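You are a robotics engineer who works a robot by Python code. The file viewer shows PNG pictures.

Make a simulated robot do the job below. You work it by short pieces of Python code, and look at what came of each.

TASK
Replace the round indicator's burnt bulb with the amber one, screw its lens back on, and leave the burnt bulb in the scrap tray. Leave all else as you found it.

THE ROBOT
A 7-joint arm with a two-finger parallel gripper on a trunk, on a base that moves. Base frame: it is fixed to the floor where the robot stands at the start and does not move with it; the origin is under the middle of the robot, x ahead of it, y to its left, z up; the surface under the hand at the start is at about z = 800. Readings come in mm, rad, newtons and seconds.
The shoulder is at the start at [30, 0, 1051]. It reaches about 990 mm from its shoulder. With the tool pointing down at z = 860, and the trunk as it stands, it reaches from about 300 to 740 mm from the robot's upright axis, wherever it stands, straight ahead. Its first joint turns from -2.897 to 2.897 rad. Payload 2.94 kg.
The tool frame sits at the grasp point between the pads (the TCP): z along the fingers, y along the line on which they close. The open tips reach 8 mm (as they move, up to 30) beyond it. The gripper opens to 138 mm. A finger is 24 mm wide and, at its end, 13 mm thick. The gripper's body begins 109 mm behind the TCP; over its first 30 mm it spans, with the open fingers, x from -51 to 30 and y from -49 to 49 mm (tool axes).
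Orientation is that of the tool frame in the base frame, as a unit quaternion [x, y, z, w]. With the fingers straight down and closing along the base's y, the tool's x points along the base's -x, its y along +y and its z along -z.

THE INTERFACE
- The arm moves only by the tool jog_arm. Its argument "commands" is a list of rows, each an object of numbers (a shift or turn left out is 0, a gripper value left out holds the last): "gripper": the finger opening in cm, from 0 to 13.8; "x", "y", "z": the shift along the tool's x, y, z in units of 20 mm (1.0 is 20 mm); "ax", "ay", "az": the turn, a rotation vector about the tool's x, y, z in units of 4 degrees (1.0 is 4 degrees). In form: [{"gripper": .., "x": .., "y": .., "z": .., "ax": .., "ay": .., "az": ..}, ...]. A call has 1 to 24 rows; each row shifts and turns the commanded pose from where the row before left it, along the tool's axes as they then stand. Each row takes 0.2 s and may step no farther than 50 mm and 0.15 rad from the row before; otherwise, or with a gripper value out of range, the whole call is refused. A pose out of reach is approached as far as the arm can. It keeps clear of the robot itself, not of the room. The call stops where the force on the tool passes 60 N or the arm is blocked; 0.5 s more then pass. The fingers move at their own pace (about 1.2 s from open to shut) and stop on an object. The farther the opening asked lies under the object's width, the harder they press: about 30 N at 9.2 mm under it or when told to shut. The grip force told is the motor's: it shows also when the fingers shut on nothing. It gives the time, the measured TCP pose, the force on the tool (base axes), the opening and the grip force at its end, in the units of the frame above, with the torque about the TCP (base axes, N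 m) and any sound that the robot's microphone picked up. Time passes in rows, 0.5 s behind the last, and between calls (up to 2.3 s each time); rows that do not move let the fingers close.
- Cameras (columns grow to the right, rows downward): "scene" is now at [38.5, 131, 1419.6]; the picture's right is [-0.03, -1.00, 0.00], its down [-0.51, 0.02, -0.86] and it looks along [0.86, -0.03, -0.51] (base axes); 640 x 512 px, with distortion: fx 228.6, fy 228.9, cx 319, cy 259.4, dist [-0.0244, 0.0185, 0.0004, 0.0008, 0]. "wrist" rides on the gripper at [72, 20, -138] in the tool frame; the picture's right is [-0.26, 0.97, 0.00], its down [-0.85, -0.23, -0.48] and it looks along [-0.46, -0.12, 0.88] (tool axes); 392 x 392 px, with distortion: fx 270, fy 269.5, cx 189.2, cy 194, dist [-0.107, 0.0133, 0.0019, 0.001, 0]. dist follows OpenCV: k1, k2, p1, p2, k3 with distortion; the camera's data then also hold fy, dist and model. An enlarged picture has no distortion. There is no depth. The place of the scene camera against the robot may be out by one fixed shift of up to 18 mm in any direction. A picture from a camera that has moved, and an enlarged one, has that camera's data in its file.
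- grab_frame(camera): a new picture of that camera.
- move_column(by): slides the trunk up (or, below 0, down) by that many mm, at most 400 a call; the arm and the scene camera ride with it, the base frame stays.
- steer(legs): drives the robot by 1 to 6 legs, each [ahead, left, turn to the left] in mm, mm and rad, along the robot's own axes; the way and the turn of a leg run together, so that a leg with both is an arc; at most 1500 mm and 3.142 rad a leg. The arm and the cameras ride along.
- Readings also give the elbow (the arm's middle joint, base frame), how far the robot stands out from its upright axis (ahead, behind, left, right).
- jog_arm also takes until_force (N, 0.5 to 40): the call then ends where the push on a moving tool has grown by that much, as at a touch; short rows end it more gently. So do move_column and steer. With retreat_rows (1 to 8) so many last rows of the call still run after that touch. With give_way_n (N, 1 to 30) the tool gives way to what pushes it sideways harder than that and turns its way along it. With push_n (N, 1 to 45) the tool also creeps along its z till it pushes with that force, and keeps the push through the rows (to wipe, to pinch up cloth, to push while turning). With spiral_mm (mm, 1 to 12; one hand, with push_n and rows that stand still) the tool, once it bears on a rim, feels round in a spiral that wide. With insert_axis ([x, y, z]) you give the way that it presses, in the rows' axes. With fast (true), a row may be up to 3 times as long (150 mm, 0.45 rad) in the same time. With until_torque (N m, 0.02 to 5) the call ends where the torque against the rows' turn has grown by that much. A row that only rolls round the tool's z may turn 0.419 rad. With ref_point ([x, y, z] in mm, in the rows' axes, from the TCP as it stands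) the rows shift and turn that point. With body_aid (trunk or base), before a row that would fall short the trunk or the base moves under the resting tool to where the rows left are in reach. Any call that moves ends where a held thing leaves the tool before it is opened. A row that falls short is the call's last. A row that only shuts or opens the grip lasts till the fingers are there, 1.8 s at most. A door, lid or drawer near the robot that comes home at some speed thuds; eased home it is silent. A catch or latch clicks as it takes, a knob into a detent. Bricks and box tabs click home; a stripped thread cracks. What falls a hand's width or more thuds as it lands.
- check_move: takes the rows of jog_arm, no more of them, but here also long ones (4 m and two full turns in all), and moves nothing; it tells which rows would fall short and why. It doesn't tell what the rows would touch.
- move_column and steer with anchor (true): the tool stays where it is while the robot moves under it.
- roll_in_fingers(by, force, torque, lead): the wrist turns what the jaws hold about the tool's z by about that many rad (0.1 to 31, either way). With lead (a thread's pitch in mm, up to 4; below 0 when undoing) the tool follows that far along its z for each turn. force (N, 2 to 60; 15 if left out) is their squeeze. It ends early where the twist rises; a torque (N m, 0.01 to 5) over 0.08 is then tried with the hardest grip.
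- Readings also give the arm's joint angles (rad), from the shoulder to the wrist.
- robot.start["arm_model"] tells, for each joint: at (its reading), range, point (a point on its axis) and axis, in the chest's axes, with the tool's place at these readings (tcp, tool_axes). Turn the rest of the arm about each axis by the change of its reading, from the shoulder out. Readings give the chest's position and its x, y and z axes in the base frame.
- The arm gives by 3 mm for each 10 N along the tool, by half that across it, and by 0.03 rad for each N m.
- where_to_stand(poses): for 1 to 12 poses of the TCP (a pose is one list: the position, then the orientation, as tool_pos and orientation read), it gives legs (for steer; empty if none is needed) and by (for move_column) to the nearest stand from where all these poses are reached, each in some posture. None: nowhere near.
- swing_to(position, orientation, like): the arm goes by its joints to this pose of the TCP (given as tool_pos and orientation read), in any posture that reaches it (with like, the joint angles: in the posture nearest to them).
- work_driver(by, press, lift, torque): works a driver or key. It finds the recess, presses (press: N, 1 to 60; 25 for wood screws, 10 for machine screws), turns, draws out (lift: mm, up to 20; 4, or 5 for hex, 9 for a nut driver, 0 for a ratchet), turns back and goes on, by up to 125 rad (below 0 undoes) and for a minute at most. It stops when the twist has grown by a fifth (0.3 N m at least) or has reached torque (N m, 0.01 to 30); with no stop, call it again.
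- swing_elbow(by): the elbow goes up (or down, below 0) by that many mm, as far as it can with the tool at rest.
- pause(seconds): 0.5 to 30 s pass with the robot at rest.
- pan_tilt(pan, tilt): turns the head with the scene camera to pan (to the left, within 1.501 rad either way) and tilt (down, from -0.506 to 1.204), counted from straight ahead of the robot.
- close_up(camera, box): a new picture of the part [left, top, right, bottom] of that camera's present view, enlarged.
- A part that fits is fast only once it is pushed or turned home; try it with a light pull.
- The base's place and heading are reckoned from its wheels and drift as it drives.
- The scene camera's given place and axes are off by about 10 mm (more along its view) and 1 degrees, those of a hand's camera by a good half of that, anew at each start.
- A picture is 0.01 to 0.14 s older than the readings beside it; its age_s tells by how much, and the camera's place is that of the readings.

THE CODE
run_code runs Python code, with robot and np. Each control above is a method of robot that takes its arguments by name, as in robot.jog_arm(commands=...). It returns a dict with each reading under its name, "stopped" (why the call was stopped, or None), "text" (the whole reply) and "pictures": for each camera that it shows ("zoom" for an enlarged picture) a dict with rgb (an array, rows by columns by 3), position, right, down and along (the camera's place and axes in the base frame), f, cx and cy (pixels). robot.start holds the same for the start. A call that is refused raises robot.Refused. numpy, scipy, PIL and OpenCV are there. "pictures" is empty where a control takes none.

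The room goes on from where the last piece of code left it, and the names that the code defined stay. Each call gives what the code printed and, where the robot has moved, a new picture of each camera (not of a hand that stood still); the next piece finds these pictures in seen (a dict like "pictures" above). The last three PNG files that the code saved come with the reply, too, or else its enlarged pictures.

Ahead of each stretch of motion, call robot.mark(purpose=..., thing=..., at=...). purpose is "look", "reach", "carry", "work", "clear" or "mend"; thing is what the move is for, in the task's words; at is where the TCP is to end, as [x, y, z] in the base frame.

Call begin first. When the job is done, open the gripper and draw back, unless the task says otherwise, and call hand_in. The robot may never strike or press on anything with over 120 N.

Request:
begin()

```text
The code runs in /workdir/runs/start0.
t: 0.0
tool_pos: [385.2, -196.0, 1086.1]
orientation: [0.0, 1.0, 0.0, 0.0]
contact_force: [0.1, 0.4, -0.8]
wrist_torque: [0.02, 0.0, 0.0]
finger_gap: 138.0
grasp_force: 0.1
joint angles: [0.384, 0.066, -0.126, 1.745, 0.009, 1.33, -0.513]
elbow: [81.8, -25.2, 1405.7]
trunk travel left (down, up): [-271.0, 182.0]
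robot x, y, heading: [0.1, 1.7, -0.002]
stands out: [436.0, 283.0, 283.0, 289.0]
chest position: [-0.3, 0.4, 1050.8]
chest axes: [[1.0, 0.0, 0.0], [0.0, 1.0, 0.0], [0.0, 0.0, 1.0]]
head pan, tilt: [-0.033, 0.538]
at 0 s; pictures: scene, wrist
```

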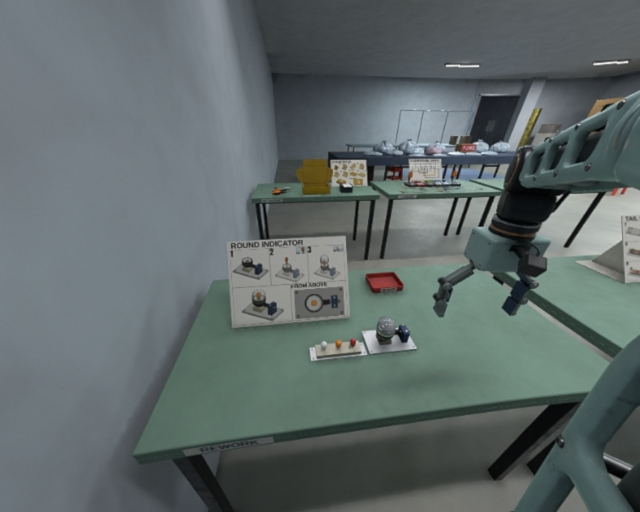

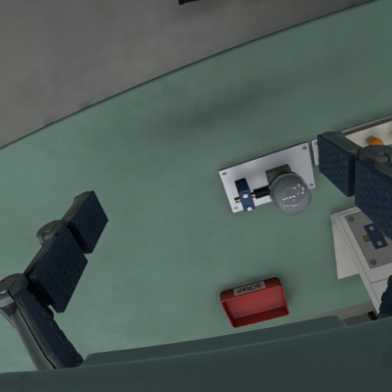

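```python
from PIL import Image
def save(p,name):
    Image.fromarray(p['rgb']).save(name)
r=robot.close_up(camera='scene',box=[220,230,360,335]); save(r['pictures']['zoom'],'a.png')
print(r['text'])
r=robot.close_up(camera='scene',box=[300,290,430,380]); save(r['pictures']['zoom'],'b.png')
r=robot.close_up(camera='wrist',box=[210,130,330,230]); save(r['pictures']['zoom'],'c.png')
print(robot.start.keys()); print(robot.start['arm_model'])
for k,p in robot.start['pictures'].items(): print(k,{a:b for a,b in p.items() if a!='rgb'})
print({a:b for a,b in r['pictures']['zoom'].items() if a!='rgb'}, r['pictures']['zoom']['rgb'].shape)
```

```text
4.55 times; it has an f, cx and cy of its own
dict_keys(['stopped', 'text', 't', 'tool_pos', 'orientation', 'contact_force', 'wrist_torque', 'finger_gap', 'grasp_force', 'joint angles', 'elbow', 'trunk travel left (down, up)', 'robot x, y, heading', 'stands out', 'chest position', 'chest axes', 'head pan, tilt', 'pictures', 'arm_model'])
{'at': [0.38485, 0.0665, -0.12584, 1.74498, 0.00838, 1.33081, -0.51243], 'range': [[-2.86234, 2.86234], [-1.46608, 2.05949], [-2.56563, 2.56563], [0.03491, 2.56563], [-2.86234, 2.86234], [-2.00713, 2.00713], [-3.00197, 3.00197]], 'point': [[30.0, 0.0, -140.0], [30.0, 0.0, 0.0], [36.7, -2.7, 107.8], [81.9, -25.7, 357.0], [184.0, -82.7, 363.5], [385.5, -196.1, 306.9], [385.4, -196.1, 236.9]], 'axis': [[0.0, 0.0, -1.0], [0.3754, 0.9269, 0.0], [0.0616, -0.0249, 0.9978], [0.4885, 0.8725, -0.0083], [0.8465, -0.4763, -0.2378], [0.4903, 0.8716, -0.0003], [-0.0002, -0.0002, -1.0]], 'slides': [False, False, False, False, False, False, False], 'tcp': [385.4, -196.1, 34.9], 'tool_axes': [[-1.0, 0.0, 0.0002], [0.0, 1.0, -0.0002], [-0.0002, -0.0002, -1.0]]}
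scene {'position': array([  38.5,  131. , 1419.6]), 'right': array([-0.0338, -0.9994,  0.    ]), 'down': array([-0.5115,  0.0173, -0.8591]), 'along': array([ 0.8586, -0.029 , -0.5118]), 'f': 228.6, 'cx': 319.0, 'cy': 259.4, 'fy': 228.9, 'dist': array([-0.0244,  0.0185,  0.0004,  0.0008,  0.    ]), 'model': 'radial', 'age_s': 0.024}
wrist {'position': array([ 312.5, -175.9, 1226. ]), 'right': array([ 2.615e-01,  9.652e-01, -7.000e-04]), 'down': array([ 0.8493, -0.2298,  0.4752]), 'along': array([ 0.4585, -0.1249, -0.8798]), 'f': 270.0, 'cx': 189.2, 'cy': 194.0, 'fy': 269.5, 'dist': array([-0.107 ,  0.0133,  0.0019,  0.001 ,  0.    ]), 'model': 'radial', 'age_s': 0.036}
{'position': array([ 312.5, -175.9, 1226. ]), 'right': array([ 2.615e-01,  9.652e-01, -7.000e-04]), 'down': array([ 0.8493, -0.2298,  0.4752]), 'along': array([ 0.4585, -0.1249, -0.8798]), 'f': 845.4, 'cx': -65.2, 'cy': 242.3, 'age_s': 0.036} (392, 392, 3)
at 0 s; pictures: a.png, b.png, c.png
```

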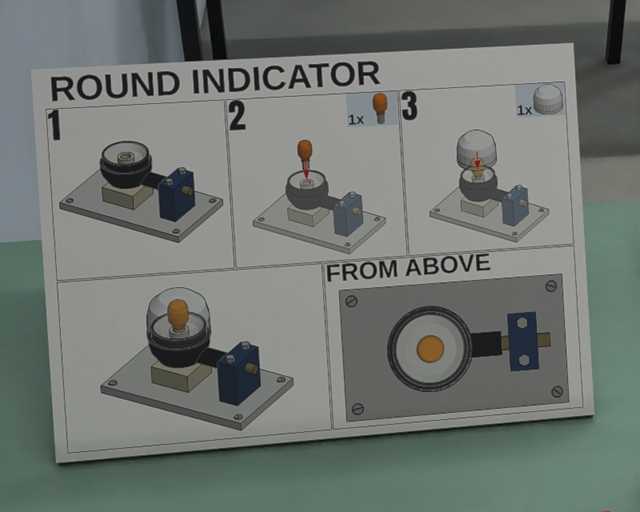

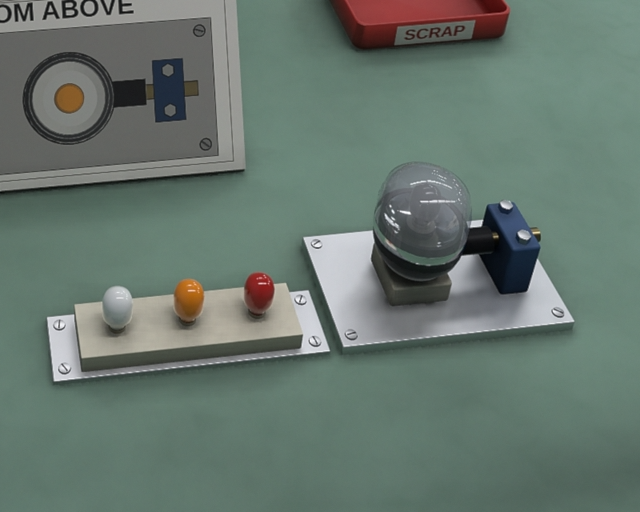

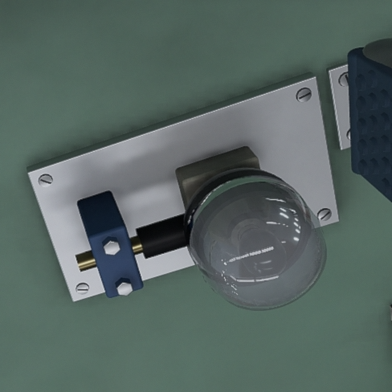

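```python
Z={}
def zoom(cam,box,name):
    r=robot.close_up(camera=cam,box=box); p=r['pictures']['zoom']; Z[name]=p; save(p,name+'.png'); print(name,r['text'],p['rgb'].shape, p['f'],p['cx'],p['cy']); return p
zoom('scene',[266,243,310,283],'s1')
zoom('scene',[305,330,375,366],'s2')
zoom('scene',[355,305,425,361],'s3')
```

```text
s1 12.79 times; it has an f, cx and cy of its own (512, 640, 3) 2923.0 716.9 209.9
s2 9.10 times; it has an f, cx and cy of its own (512, 640, 3) 2079.4 128.5 -551.4
s3 9.08 times; it has an f, cx and cy of its own (512, 640, 3) 2074.6 -327.1 -413.8
at 0 s; pictures: s1.png, s2.png, s3.png
```

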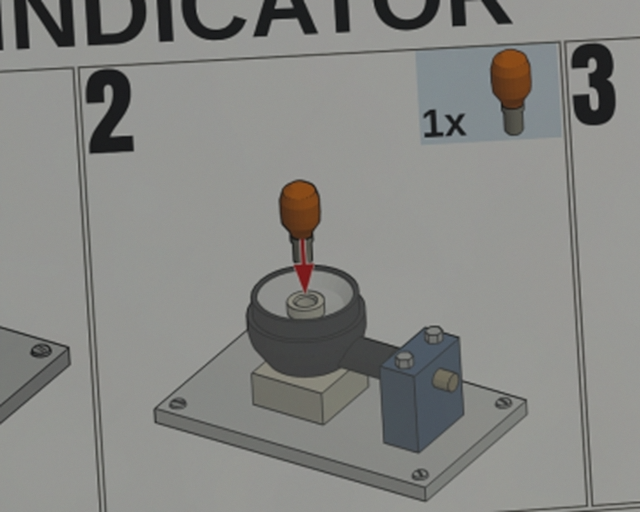

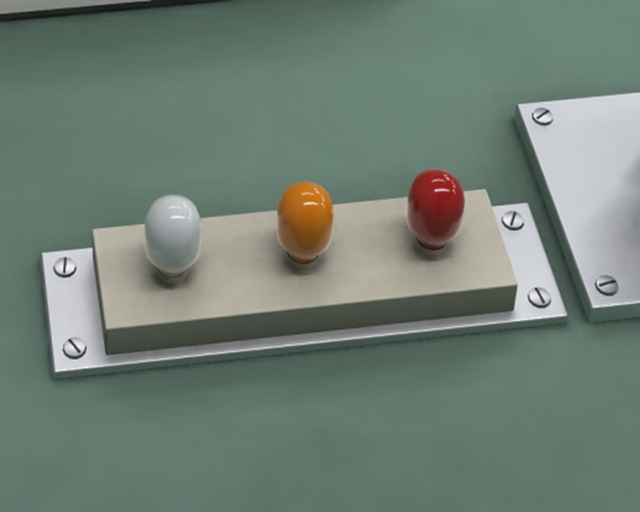

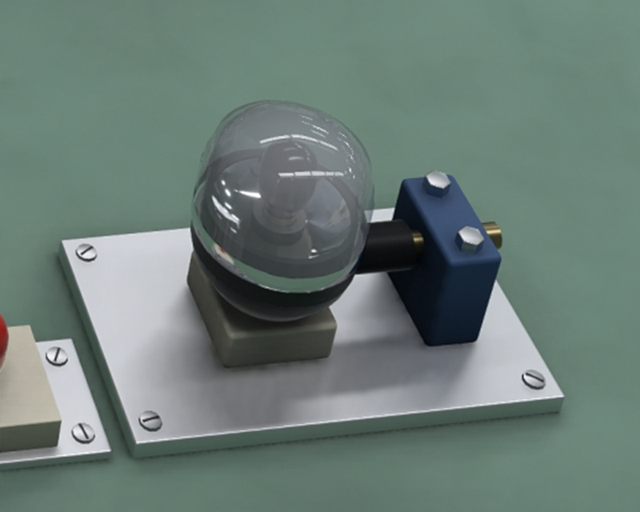

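```python
zoom('scene',[304,240,350,283],'s4')
zoom('wrist',[215,130,325,230],'w1')
zoom('scene',[355,262,415,302],'s5')
```

```text
s4 11.93 times; it has an f, cx and cy of its own (512, 640, 3) 2728.1 224.8 231.0
w1 3.42 times; it has an f, cx and cy of its own (392, 392, 3) 922.7 -88.2 246.5
s5 10.63 times; it has an f, cx and cy of its own (512, 640, 3) 2429.2 -383.1 15.3
at 0 s; pictures: s4.png, w1.png, s5.png
```

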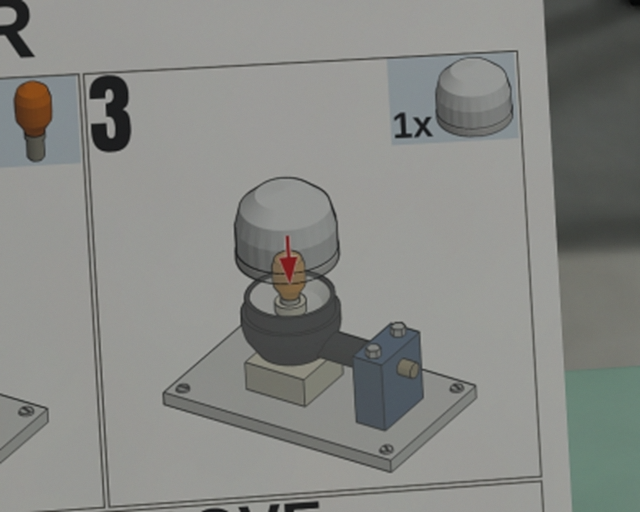

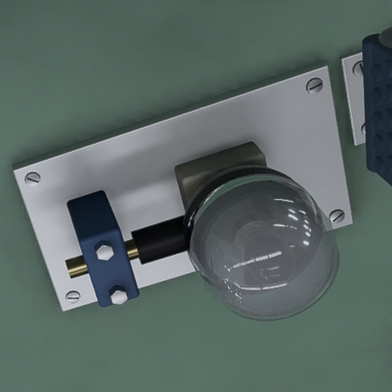

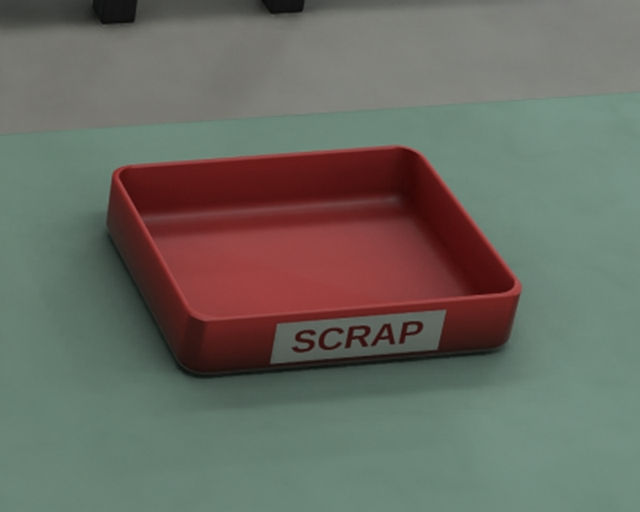

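```python
import cv2
from scipy.spatial.transform import Rotation as Rot
np.set_printoptions(precision=2,suppress=True)
def ray(p,u,v):
    if 'dist' in p:
        K=np.array([[p['f'],0,p['cx']],[0,p.get('fy',p['f']),p['cy']],[0,0,1]])
        x,y=cv2.undistortPoints(np.array([[[u,v]]],float),K,np.array(p['dist'])).ravel()
    else:
        x,y=(u-p['cx'])/p['f'],(v-p['cy'])/p['f']
    d=np.array(p['along'])+x*np.array(p['right'])+y*np.array(p['down'])
    return np.array(p['position'],float),d/np.linalg.norm(d)
def atz(p,u,v,z):
    o,d=ray(p,u,v); return o+d*(z-o[2])/d[2]
def tri(*rs):
    A=np.zeros((3,3));b=np.zeros(3)
    for o,d in rs:
        M=np.eye(3)-np.outer(d,d);A+=M;b+=M@o
    X=np.linalg.solve(A,b)
    return X,[round(float(np.linalg.norm(np.cross(X-o,d))),2) for o,d in rs]
def proj(p,X):
    X=np.atleast_2d(X)-p['position']
    c=np.stack([X@p['right'],X@p['down'],X@p['along']],1)
    if 'dist' in p:
        K=np.array([[p['f'],0,p['cx']],[0,p.get('fy',p['f']),p['cy']],[0,0,1]])
        return cv2.projectPoints(c,np.zeros(3),np.zeros(3),K,np.array(p['dist']))[0].reshape(-1,2)
    return np.stack([p['cx']+p['f']*c[:,0]/c[:,2],p['cy']+p['f']*c[:,1]/c[:,2]],1)
pairs={'nearleft':((150,421),(314.5,86)),'nearright':((534,379),(32.5,178)),'farleft':((86,252),(337,216.5)),'boltnear':((470,237),(105,252)),'boltfar':((437,181),(119,297)),'lens':((283,190),(266,248))}
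for k,(a,b) in pairs.items():
    print(k,tri(ray(Z['s3'],*a),ray(Z['w1'],*b)), atz(Z['s3'],*a,806),atz(Z['w1'],*b,806))
```

```text
nearleft (array([482.74, -40.43, 833.55]), [2.96, 2.96]) [500.05 -49.23 806.  ] [497.86 -29.18 806.  ]
nearright (array([ 490.23, -169.75,  840.  ]), [3.54, 3.54]) [ 512.6  -188.33  806.  ] [ 509.68 -167.45  806.  ]
farleft (array([551.26, -33.89, 835.  ]), [1.77, 1.77]) [574.34 -42.33 806.  ] [571.09 -22.38 806.  ]
boltnear (array([ 510.94, -147.61,  884.9 ]), [2.9, 2.9]) [ 576.59 -189.08  806.  ] [ 560.69 -139.59  806.  ]
boltfar (array([ 534.6 , -145.22,  885.33]), [2.46, 2.46]) [ 604.66 -186.38  806.  ] [ 589.75 -136.91  806.  ]
lens (array([518.32, -85.76, 899.78]), [1.81, 1.81]) [ 602.13 -125.02  806.  ] [580.11 -58.76 806.  ]
at 0 s; pictures: none, as the robot has not moved
```

```python
R0=Rot.from_quat([0,1,0,0])
def RY(deg): return R0*Rot.from_rotvec([0,0,np.radians(deg)])
last=robot.start
def show(r):
    global last
    last=r
    print({k:r[k] for k in ['t','stopped','tool_pos','orientation','contact_force','wrist_torque','finger_gap','grasp_force','joint angles'] if k in r})
    ex=[l for l in r['text'].split('\n') if l.split(':')[0] not in r]
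    if ex: print('   ',ex)
    print('    rot',np.degrees((R0.inv()*Rot.from_quat(r['orientation'])).as_rotvec()))
    return r
def cur(): return np.array(last['tool_pos'],float),Rot.from_quat(last['orientation'])
def rows_from(poses,grips=None,start=None):
    p,R=start if start else cur(); rows=[]
    for i,(q,S) in enumerate(poses):
        d=R.inv().apply(np.array(q)-p)/20; a=np.degrees((R.inv()*S).as_rotvec())/4
        row=dict(x=d[0],y=d[1],z=d[2],ax=a[0],ay=a[1],az=a[2])
        if grips is not None and grips[i] is not None: row['gripper']=grips[i]/10
        rows.append({k:float(v) for k,v in row.items()}); p,R=np.array(q,float),S
    return rows
def path(pts,R1=None,step=25,grip=None,start=None,rnd=25,astep=0.13):
    p0,Ra=start if start else cur(); R1=Ra if R1 is None else R1
    P=[p0]+[np.array(q,float) for q in pts]; D=[P[0]]
    for i in range(1,len(P)-1):
        a,b,c=P[i-1],P[i],P[i+1]; la,lc=np.linalg.norm(b-a),np.linalg.norm(c-b)
        k=min(rnd,la/2,lc/2); s=b+(a-b)/la*k; e=b+(c-b)/lc*k
        for t in np.linspace(0,1,12): D.append((1-t)**2*s+2*t*(1-t)*b+t*t*e)
    D.append(P[-1]); D=np.array(D); s=np.r_[0,np.cumsum(np.linalg.norm(np.diff(D,axis=0),axis=1))]
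    rv=(Ra.inv()*R1).as_rotvec()
    n=int(np.ceil(max(s[-1]/step,np.linalg.norm(rv)/astep,1)))
    w=np.ones(n+1); w[0]=w[-1]=0.5; t=np.cumsum(w)/w.sum()
    poses=[(np.array([np.interp(u*s[-1],s,D[:,k]) for k in range(3)]),Ra*Rot.from_rotvec(rv*u)) for u in t]
    return rows_from(poses,None if grip is None else [grip]*len(poses),(p0,Ra))
def go(pts,R1=None,step=25,grip=None,start=None,rnd=25,**kw):
    return show(robot.jog_arm(commands=path(pts,R1,step,grip,start,rnd),**kw))
POSE={'w1':cur()}
def wz(box,name):
    p=zoom('wrist',box,name); POSE[name]=cur(); return p
wz([215,265,300,335],'w1tray'); wz([305,115,392,215],'w1fR'); wz([20,180,130,320],'w1fL')
for i,(u,v) in enumerate([(224,175),(305,149),(311,185),(235,208)]): wz([u-20,v-20,u+20,v+20],'w1s%d'%i)
robot.mark(purpose='reach',thing='lens',at=[520,-85,905])
r=go([[480,-118,1025]],RY(-28),grip=90)
```

```text
w1tray 4.36 times; it has an f, cx and cy of its own (392, 392, 3) 1176.3 -113.3 -282.0
w1fR 3.63 times; it has an f, cx and cy of its own (392, 392, 3) 981.1 -415.7 311.8
w1fL 2.61 times; it has an f, cx and cy of its own (392, 392, 3) 705.5 511.2 38.9
w1s0 9.72 times; it has an f, cx and cy of its own (392, 392, 3) 2625.0 -144.2 382.6
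w1s1 9.05 times; it has an f, cx and cy of its own (392, 392, 3) 2444.1 -879.9 617.5
w1s2 9.11 times; it has an f, cx and cy of its own (392, 392, 3) 2460.5 -941.1 282.3
w1s3 9.68 times; it has an f, cx and cy of its own (392, 392, 3) 2612.4 -249.7 59.5
{'t': 1.9, 'stopped': None, 'tool_pos': [480.9, -117.4, 1025.5], 'orientation': [-0.244, 0.97, 0.0, -0.003], 'contact_force': [0.0, 0.7, -0.6], 'wrist_torque': [0.0, 0.03, 0.02], 'finger_gap': 89.8, 'grasp_force': 0.0, 'joint angles': [0.264, 0.267, 0.01, 1.667, -0.005, 1.211, -0.744]}
    rot [  0.     0.35 -28.24]
at 2 s; pictures: scene, wrist, w1s1.png, w1s2.png, w1s3.png
```

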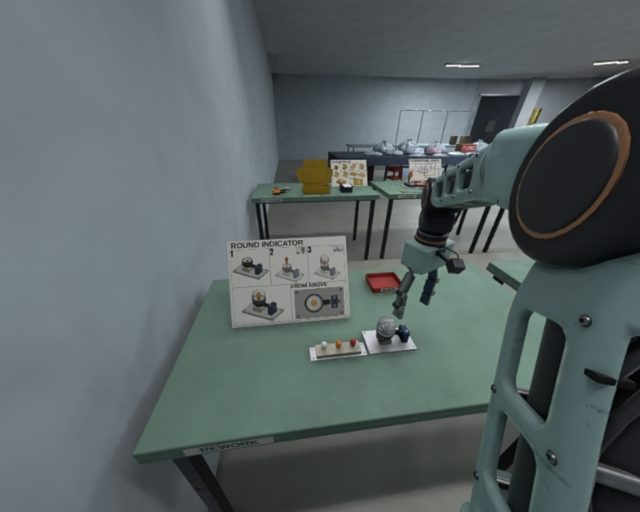

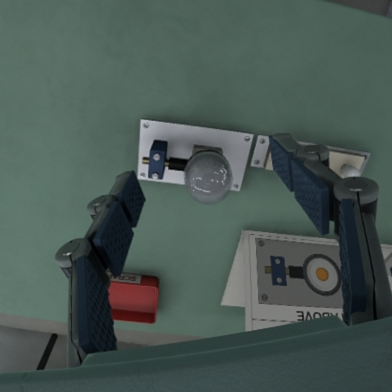

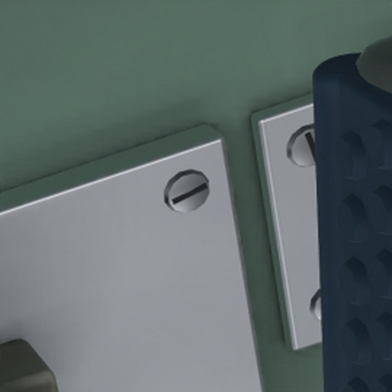

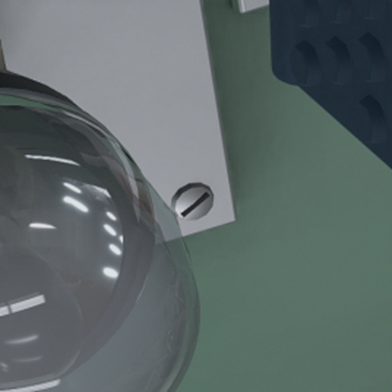

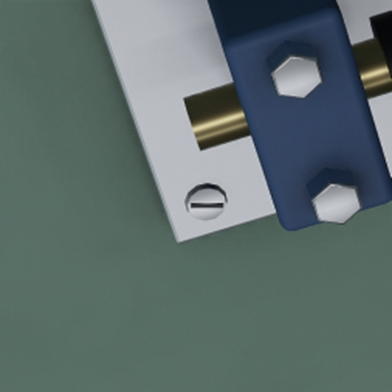

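```python
wz([100,265,170,335],'w2tray'); wz([245,120,380,240],'w2rack'); wz([245,225,345,325],'w2card')
wz([132,112,212,192],'w2a'); wz([180,122,270,212],'w2b')
def big(names,out,s=2):
    ims=[cv2.resize(Z[n]['rgb'],None,fx=s,fy=s,interpolation=cv2.INTER_CUBIC) for n in names]
    Image.fromarray(np.hstack(ims)).save(out)
big(['w2a','w2b'],'o1.png'); big(['w1s0','w2rack'],'o2.png'); big(['w1tray','w2tray'],'o3.png')
```

```text
w2tray 5.20 times; it has an f, cx and cy of its own (392, 392, 3) 1402.8 488.1 -372.1
w2rack 2.65 times; it has an f, cx and cy of its own (392, 392, 3) 716.5 -148.7 237.1
w2card 3.58 times; it has an f, cx and cy of its own (392, 392, 3) 966.5 -200.9 -109.1
w2a 4.80 times; it has an f, cx and cy of its own (392, 392, 3) 1297.0 280.5 401.6
w2b 4.27 times; it has an f, cx and cy of its own (392, 392, 3) 1154.1 40.0 314.1
at 2 s; pictures: o1.png, o2.png, o3.png
```

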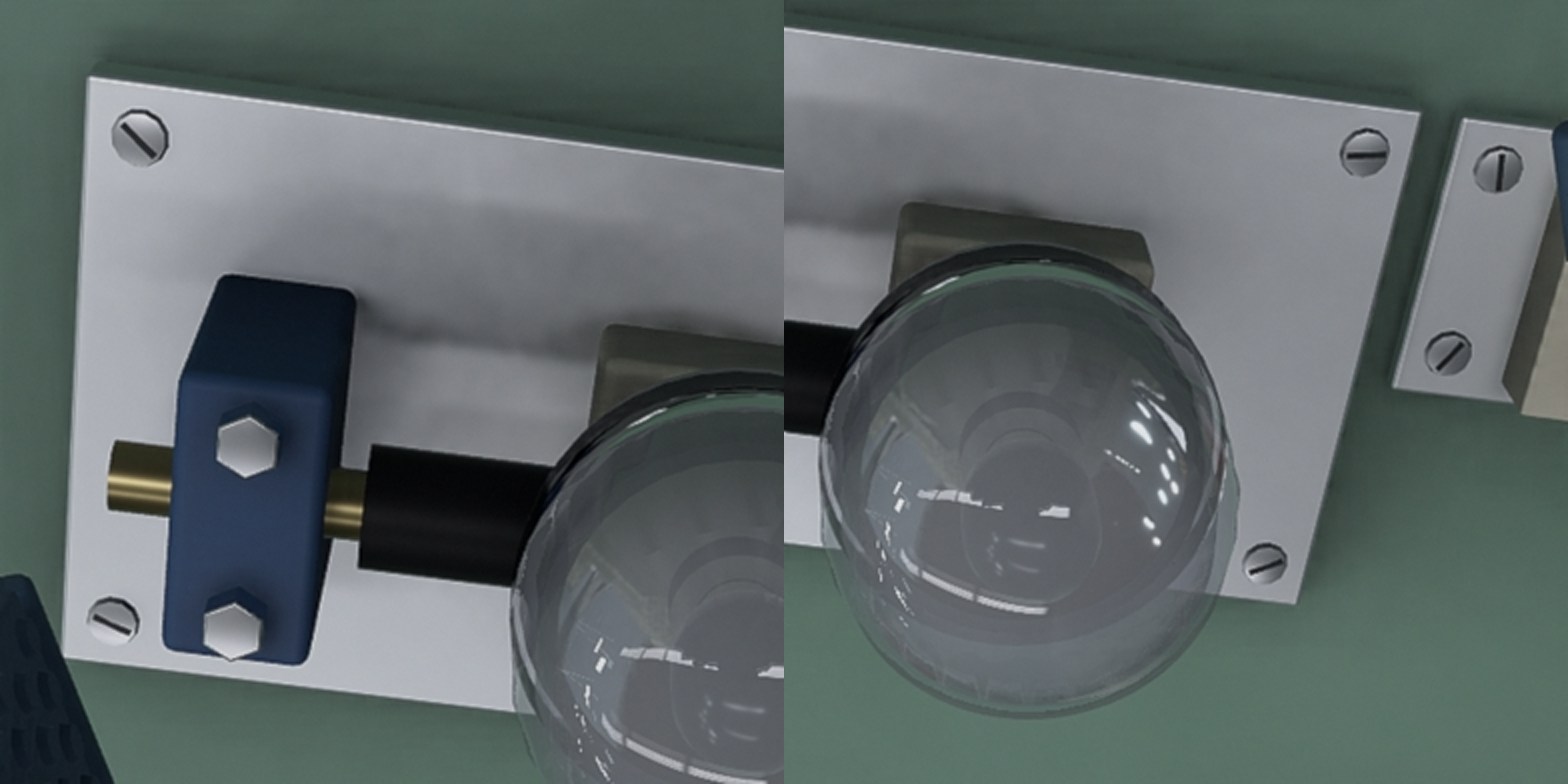

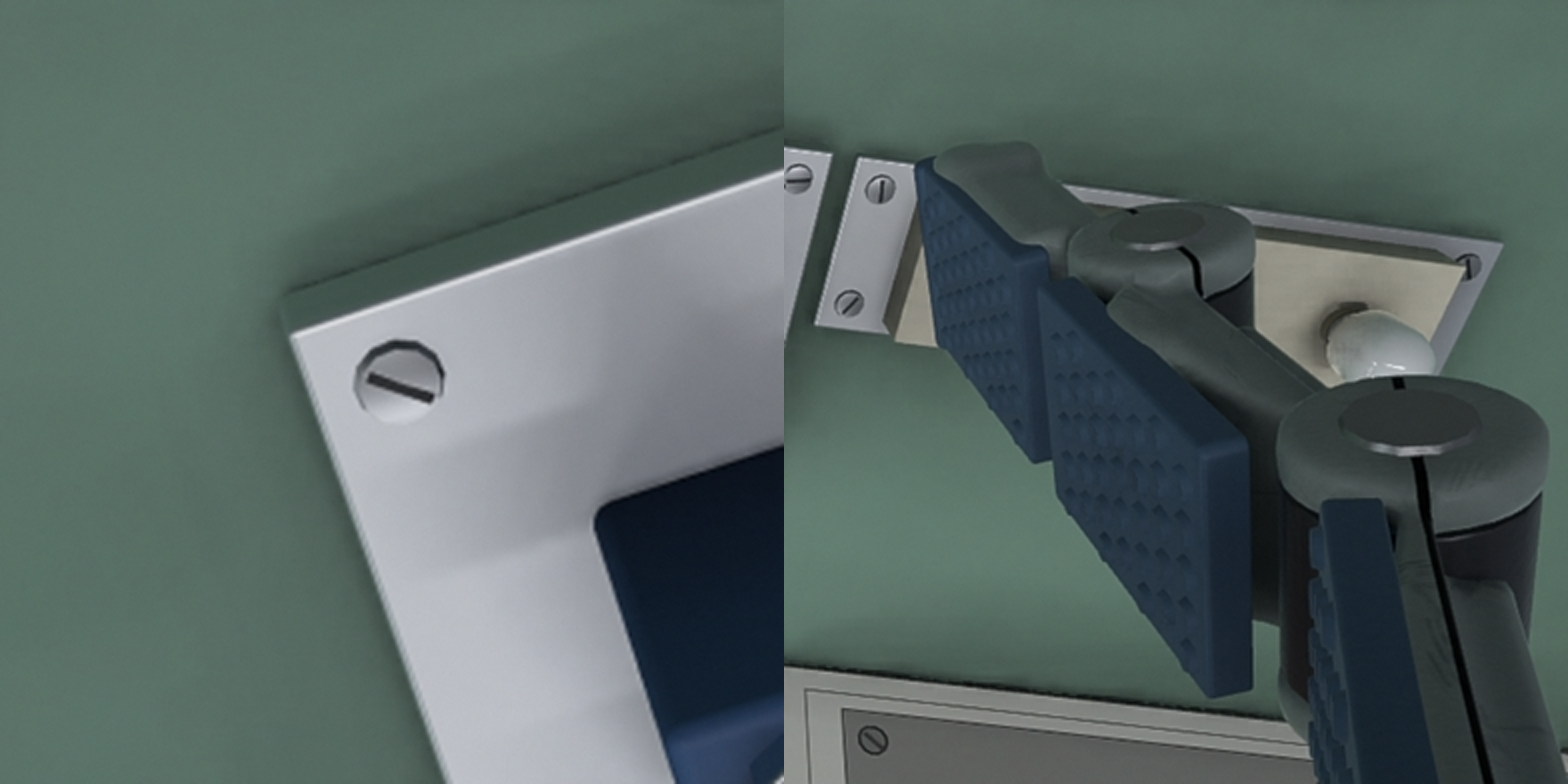

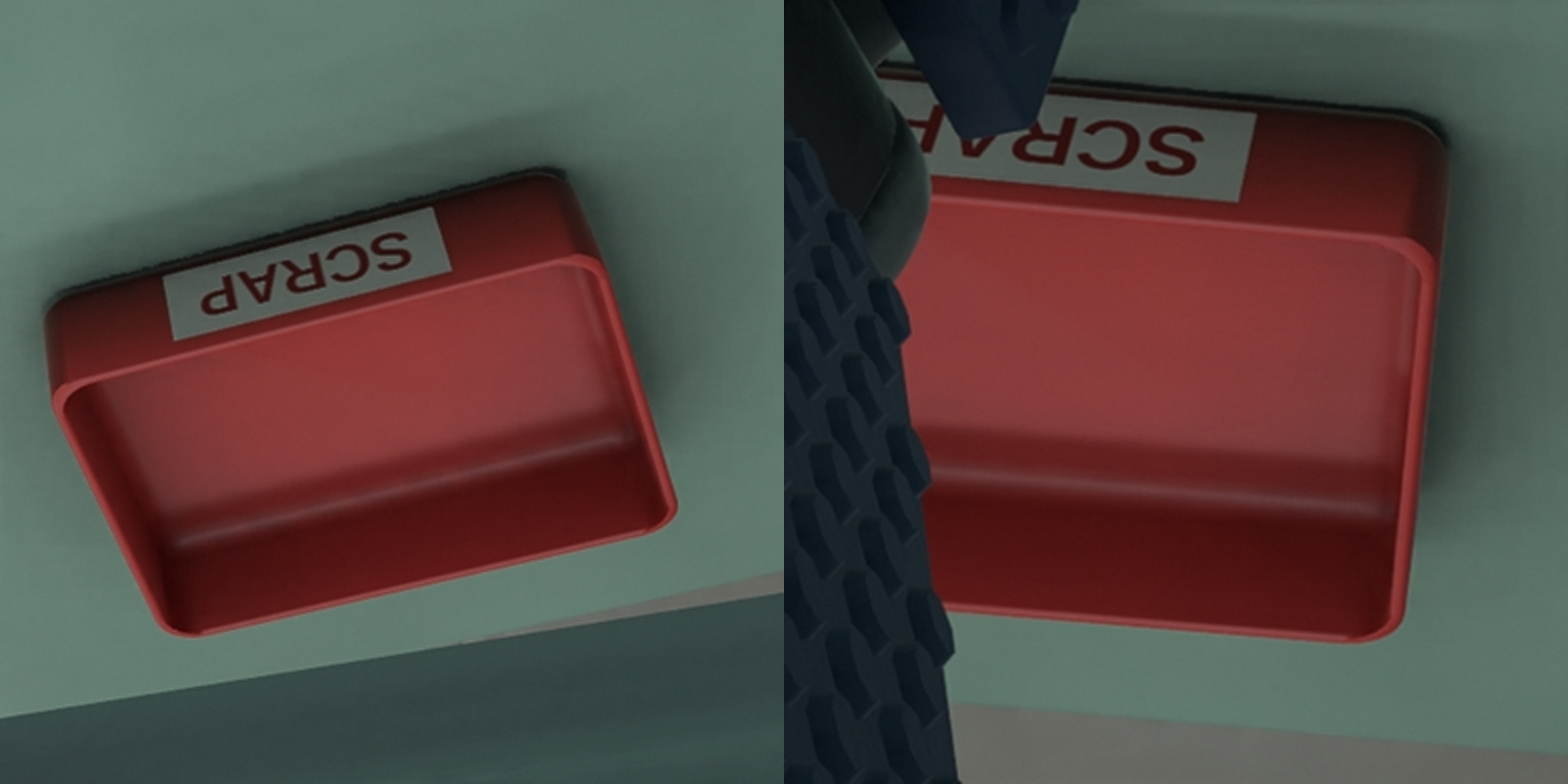

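```python
OBS=[]
def ob(pt,img,u,v,s=2,off=0): OBS.append((pt,img,((u-off)+0.5)/s-0.5,(v+0.5)/s-0.5))
ob('NR','w1s0',400,382); ob('NL','w1s1',186.5,190.5,1); ob('FL','w1s2',193,202,1); ob('FR','w1s3',206,202,1)
ob('bN','w1s3',296.5,76.5,1); ob('bF','w1s3',336.5,203.5,1); ob('l0','w1tray',433,207); ob('l1','w1tray',452,271)
ob('cNR','w1s0',292,336); ob('cNL','w1s1',221,139,1); ob('cFL','w1s2',235,220,1); ob('cFR','w1s3',177,242,1)
ob('NR','w2a',140,138); ob('FR','w2a',113,621); ob('bN','w2a',247,447); ob('bF','w2a',233,631); ob('cNR','w2a',88,76); ob('cFR','w2a',63,657)
ob('NL','w2b',1365,153,2,784); ob('FL','w2b',1264,564,2,784); ob('cNL','w2b',1420,112,2,784); ob('cFL','w2b',1296,604,2,784)
ob('rNR','w2b',1499,169,2,784); ob('rFR','w2b',1448,353,2,784)
ob('l0','w2tray',1257,114,2,784); ob('l1','w2tray',1239,202,2,784)
for k in sorted({o[0] for o in OBS}):
    rs=[ray(Z[i],u,v) for p,i,u,v in OBS if p==k]
    if len(rs)>1: print(k,tri(*rs))
print(tri(ray(Z['w1'],264,245),ray(Z['w2b'],(1030-784)/2,483/2)))
for n in ['w1','w2a']:
    p=Z[n]; P,R=POSE[n]
    print(R.inv().apply(p['position']-P), [list(np.round(R.inv().apply(p[k]),4)) for k in ['right','down','along']])
```

```text
FL (array([555.26, -32.59, 831.97]), [0.78, 0.78])
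FR (array([ 568.81, -161.67,  828.6 ]), [0.21, 0.21])
NL (array([488.19, -37.45, 827.5 ]), [0.73, 0.73])
NR (array([ 500.38, -168.19,  827.49]), [0.35, 0.35])
bF (array([ 545.42, -143.36,  873.53]), [0.11, 0.11])
bN (array([ 521.64, -145.68,  872.69]), [0.21, 0.21])
cFL (array([561.67, -24.95, 830.71]), [0.71, 0.71])
cFR (array([ 577.17, -168.11,  826.36]), [0.13, 0.13])
cNL (array([480.31, -31.62, 828.09]), [0.8, 0.8])
cNR (array([ 494.07, -175.94,  827.23]), [0.33, 0.33])
l0 (array([ 753.25, -137.56,  831.56]), [0.21, 0.21])
l1 (array([ 756.48, -137.54,  847.31]), [0.4, 0.4])
(array([524.87, -83.65, 890.6 ]), [0.69, 0.69])
[  72.7   20.1 -139.9] [[np.float64(-0.2615), np.float64(0.9652), np.float64(0.0007)], [np.float64(-0.8493), np.float64(-0.2298), np.float64(-0.4752)], [np.float64(-0.4585), np.float64(-0.1249), np.float64(0.8798)]]
[  72.88   20.52 -139.85] [[np.float64(-0.2631), np.float64(0.9647), np.float64(0.0001)], [np.float64(-0.8482), np.float64(-0.2312), np.float64(-0.4765)], [np.float64(-0.4596), np.float64(-0.1253), np.float64(0.8793)]]
at 2 s; pictures: none, as the robot has not moved
```

```python
r=go([[524,-85,965]],RY(-52),step=22)
```

```text
{'t': 3.4, 'stopped': None, 'tool_pos': [523.5, -86.9, 963.9], 'orientation': [-0.436, 0.9, -0.002, 0.004], 'contact_force': [-0.5, 0.5, -0.2], 'wrist_torque': [0.02, -0.02, -0.02], 'finger_gap': 89.8, 'grasp_force': 0.1, 'joint angles': [0.248, 0.407, 0.094, 1.648, -0.04, 1.082, -1.044]}
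    rot [  0.24  -0.47 -51.69]
at 3 s; pictures: scene, wrist
```

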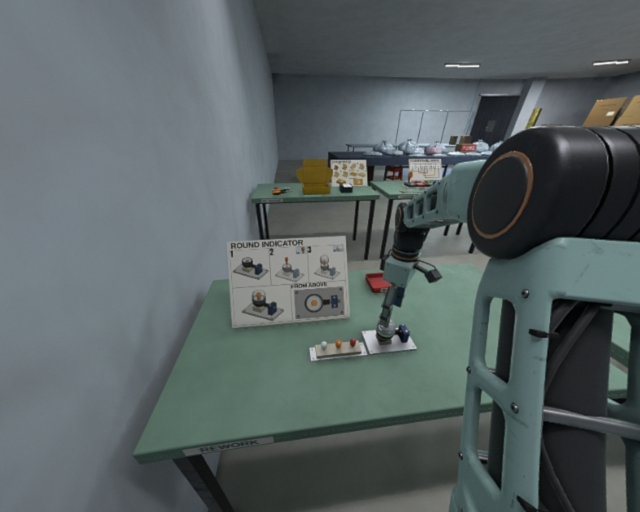

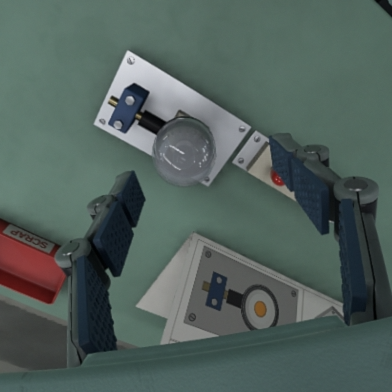

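```python
wz([85,45,180,140],'w3a'); wz([145,100,270,200],'w3b'); wz([0,210,80,310],'w3tray'); wz([195,240,310,330],'w3card')
wz([85,160,165,285],'w3fL'); wz([255,120,345,240],'w3fR'); wz([144,108,224,192],'w3lens')
big(['w3a','w3b'],'o1.png'); big(['w3tray','w3lens'],'o2.png'); big(['w3fL','w3fR'],'o3.png')
```

```text
w3a 3.78 times; it has an f, cx and cy of its own (392, 392, 3) 1020.2 421.7 597.4
w3b 3.07 times; it has an f, cx and cy of its own (392, 392, 3) 828.2 138.1 334.8
w3tray 3.59 times; it has an f, cx and cy of its own (392, 392, 3) 969.9 764.2 -58.5
w3card 3.24 times; it has an f, cx and cy of its own (392, 392, 3) 875.7 -18.8 -110.4
w3fL 3.05 times; it has an f, cx and cy of its own (392, 392, 3) 823.8 396.6 106.2
w3fR 3.12 times; it has an f, cx and cy of its own (392, 392, 3) 842.8 -161.9 242.9
w3lens 4.58 times; it has an f, cx and cy of its own (392, 392, 3) 1237.2 220.6 401.1
at 3 s; pictures: o1.png, o2.png, o3.png
```

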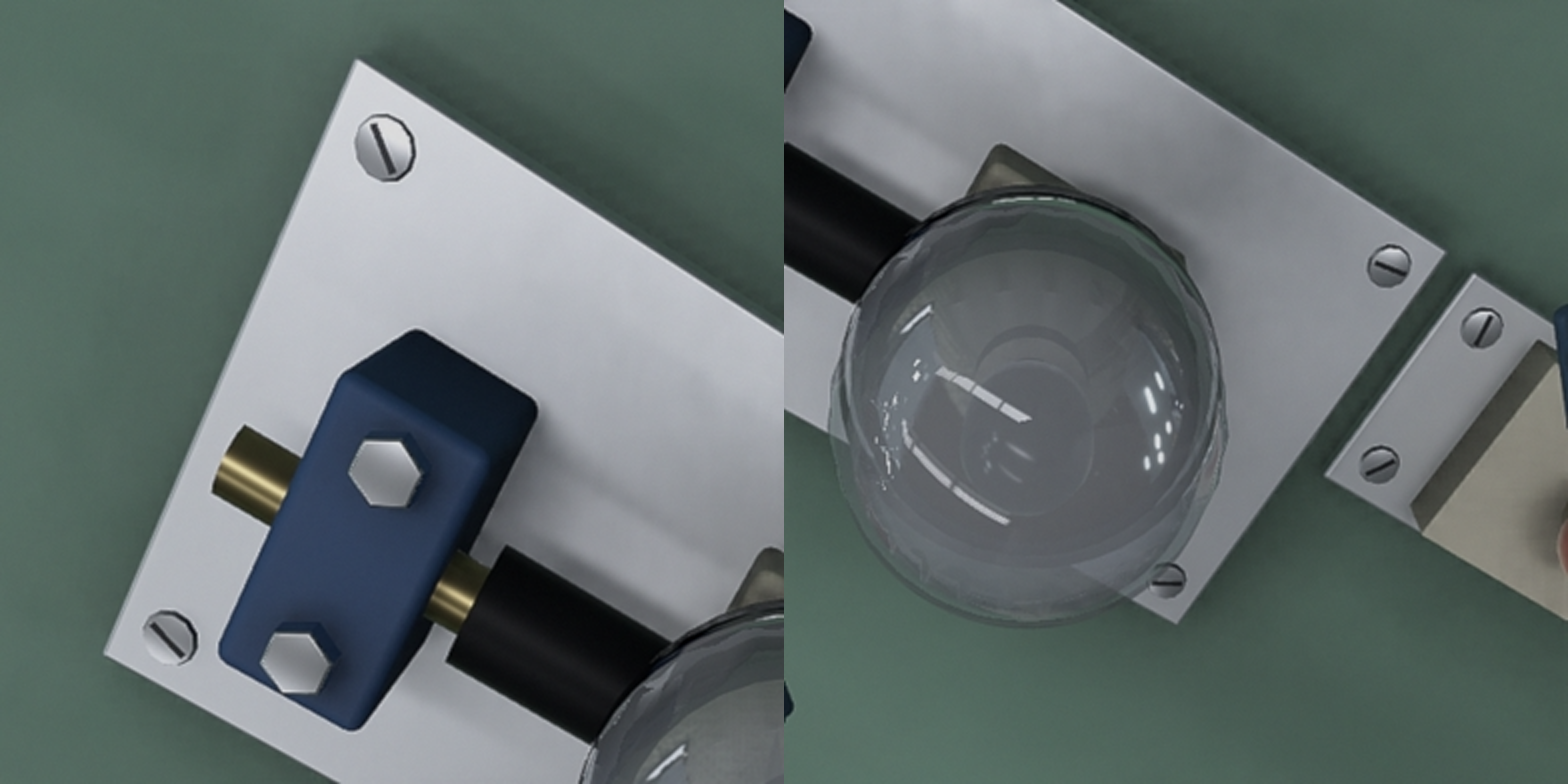

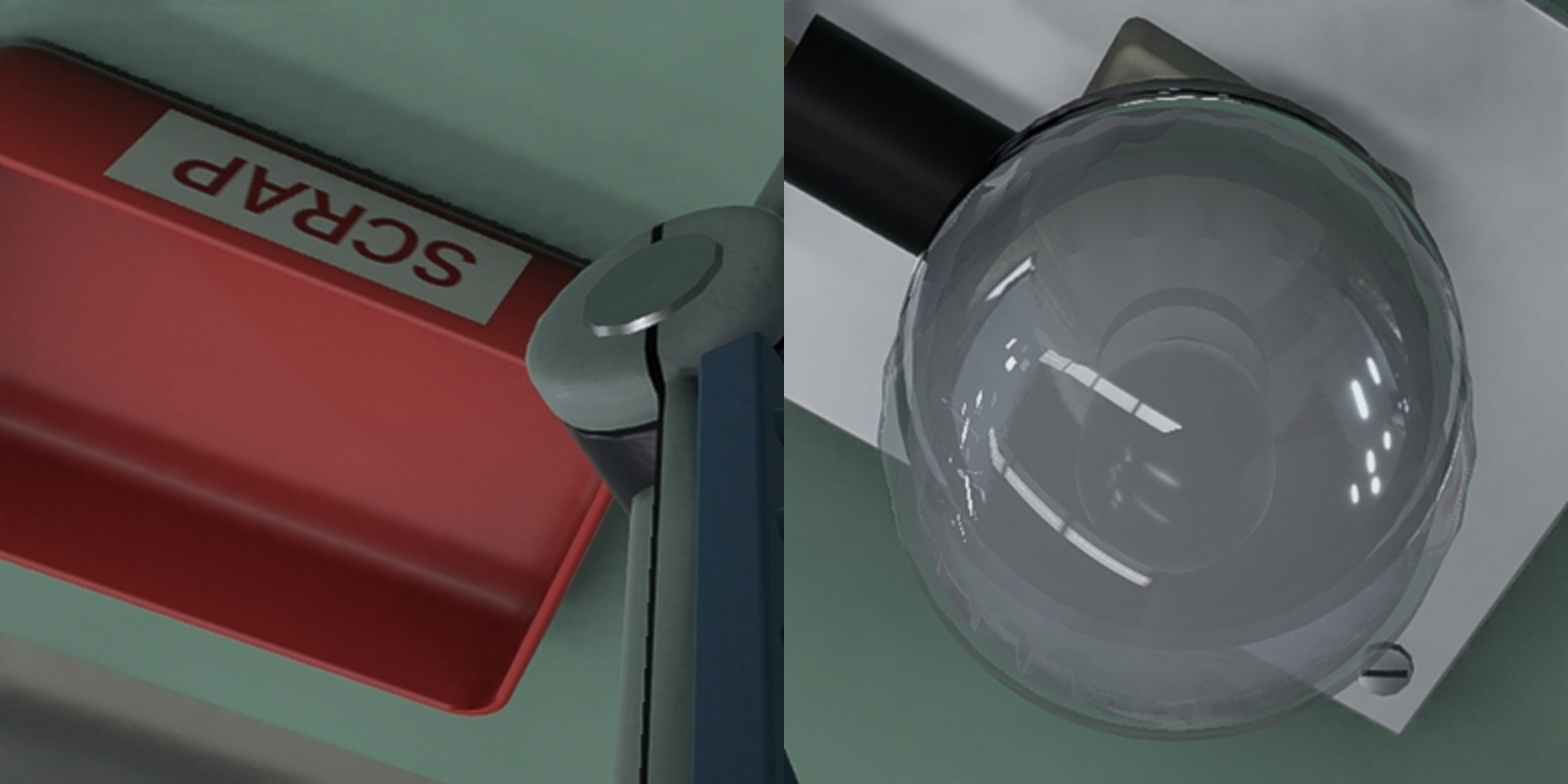

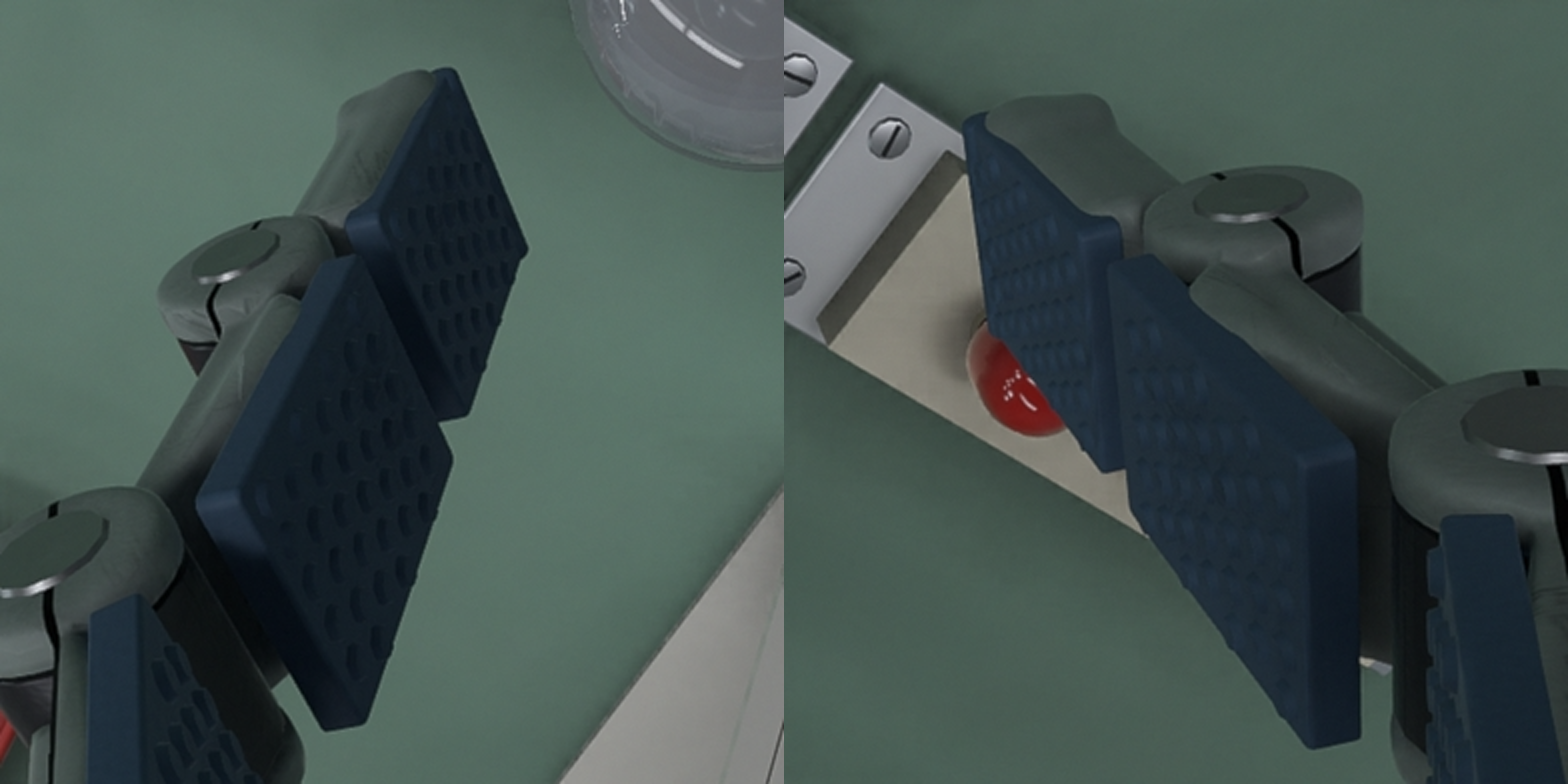

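```python
big(['w2card','w3card'],'o1.png'); big(['w1fL','w1fR'],'o2.png'); zoom('scene',[350,270,440,355],'s6')
```

```text
s6 6.00 times; it has an f, cx and cy of its own (512, 640, 3) 1370.6 -137.7 -63.8
at 3 s; pictures: o1.png, o2.png, s6.png
```

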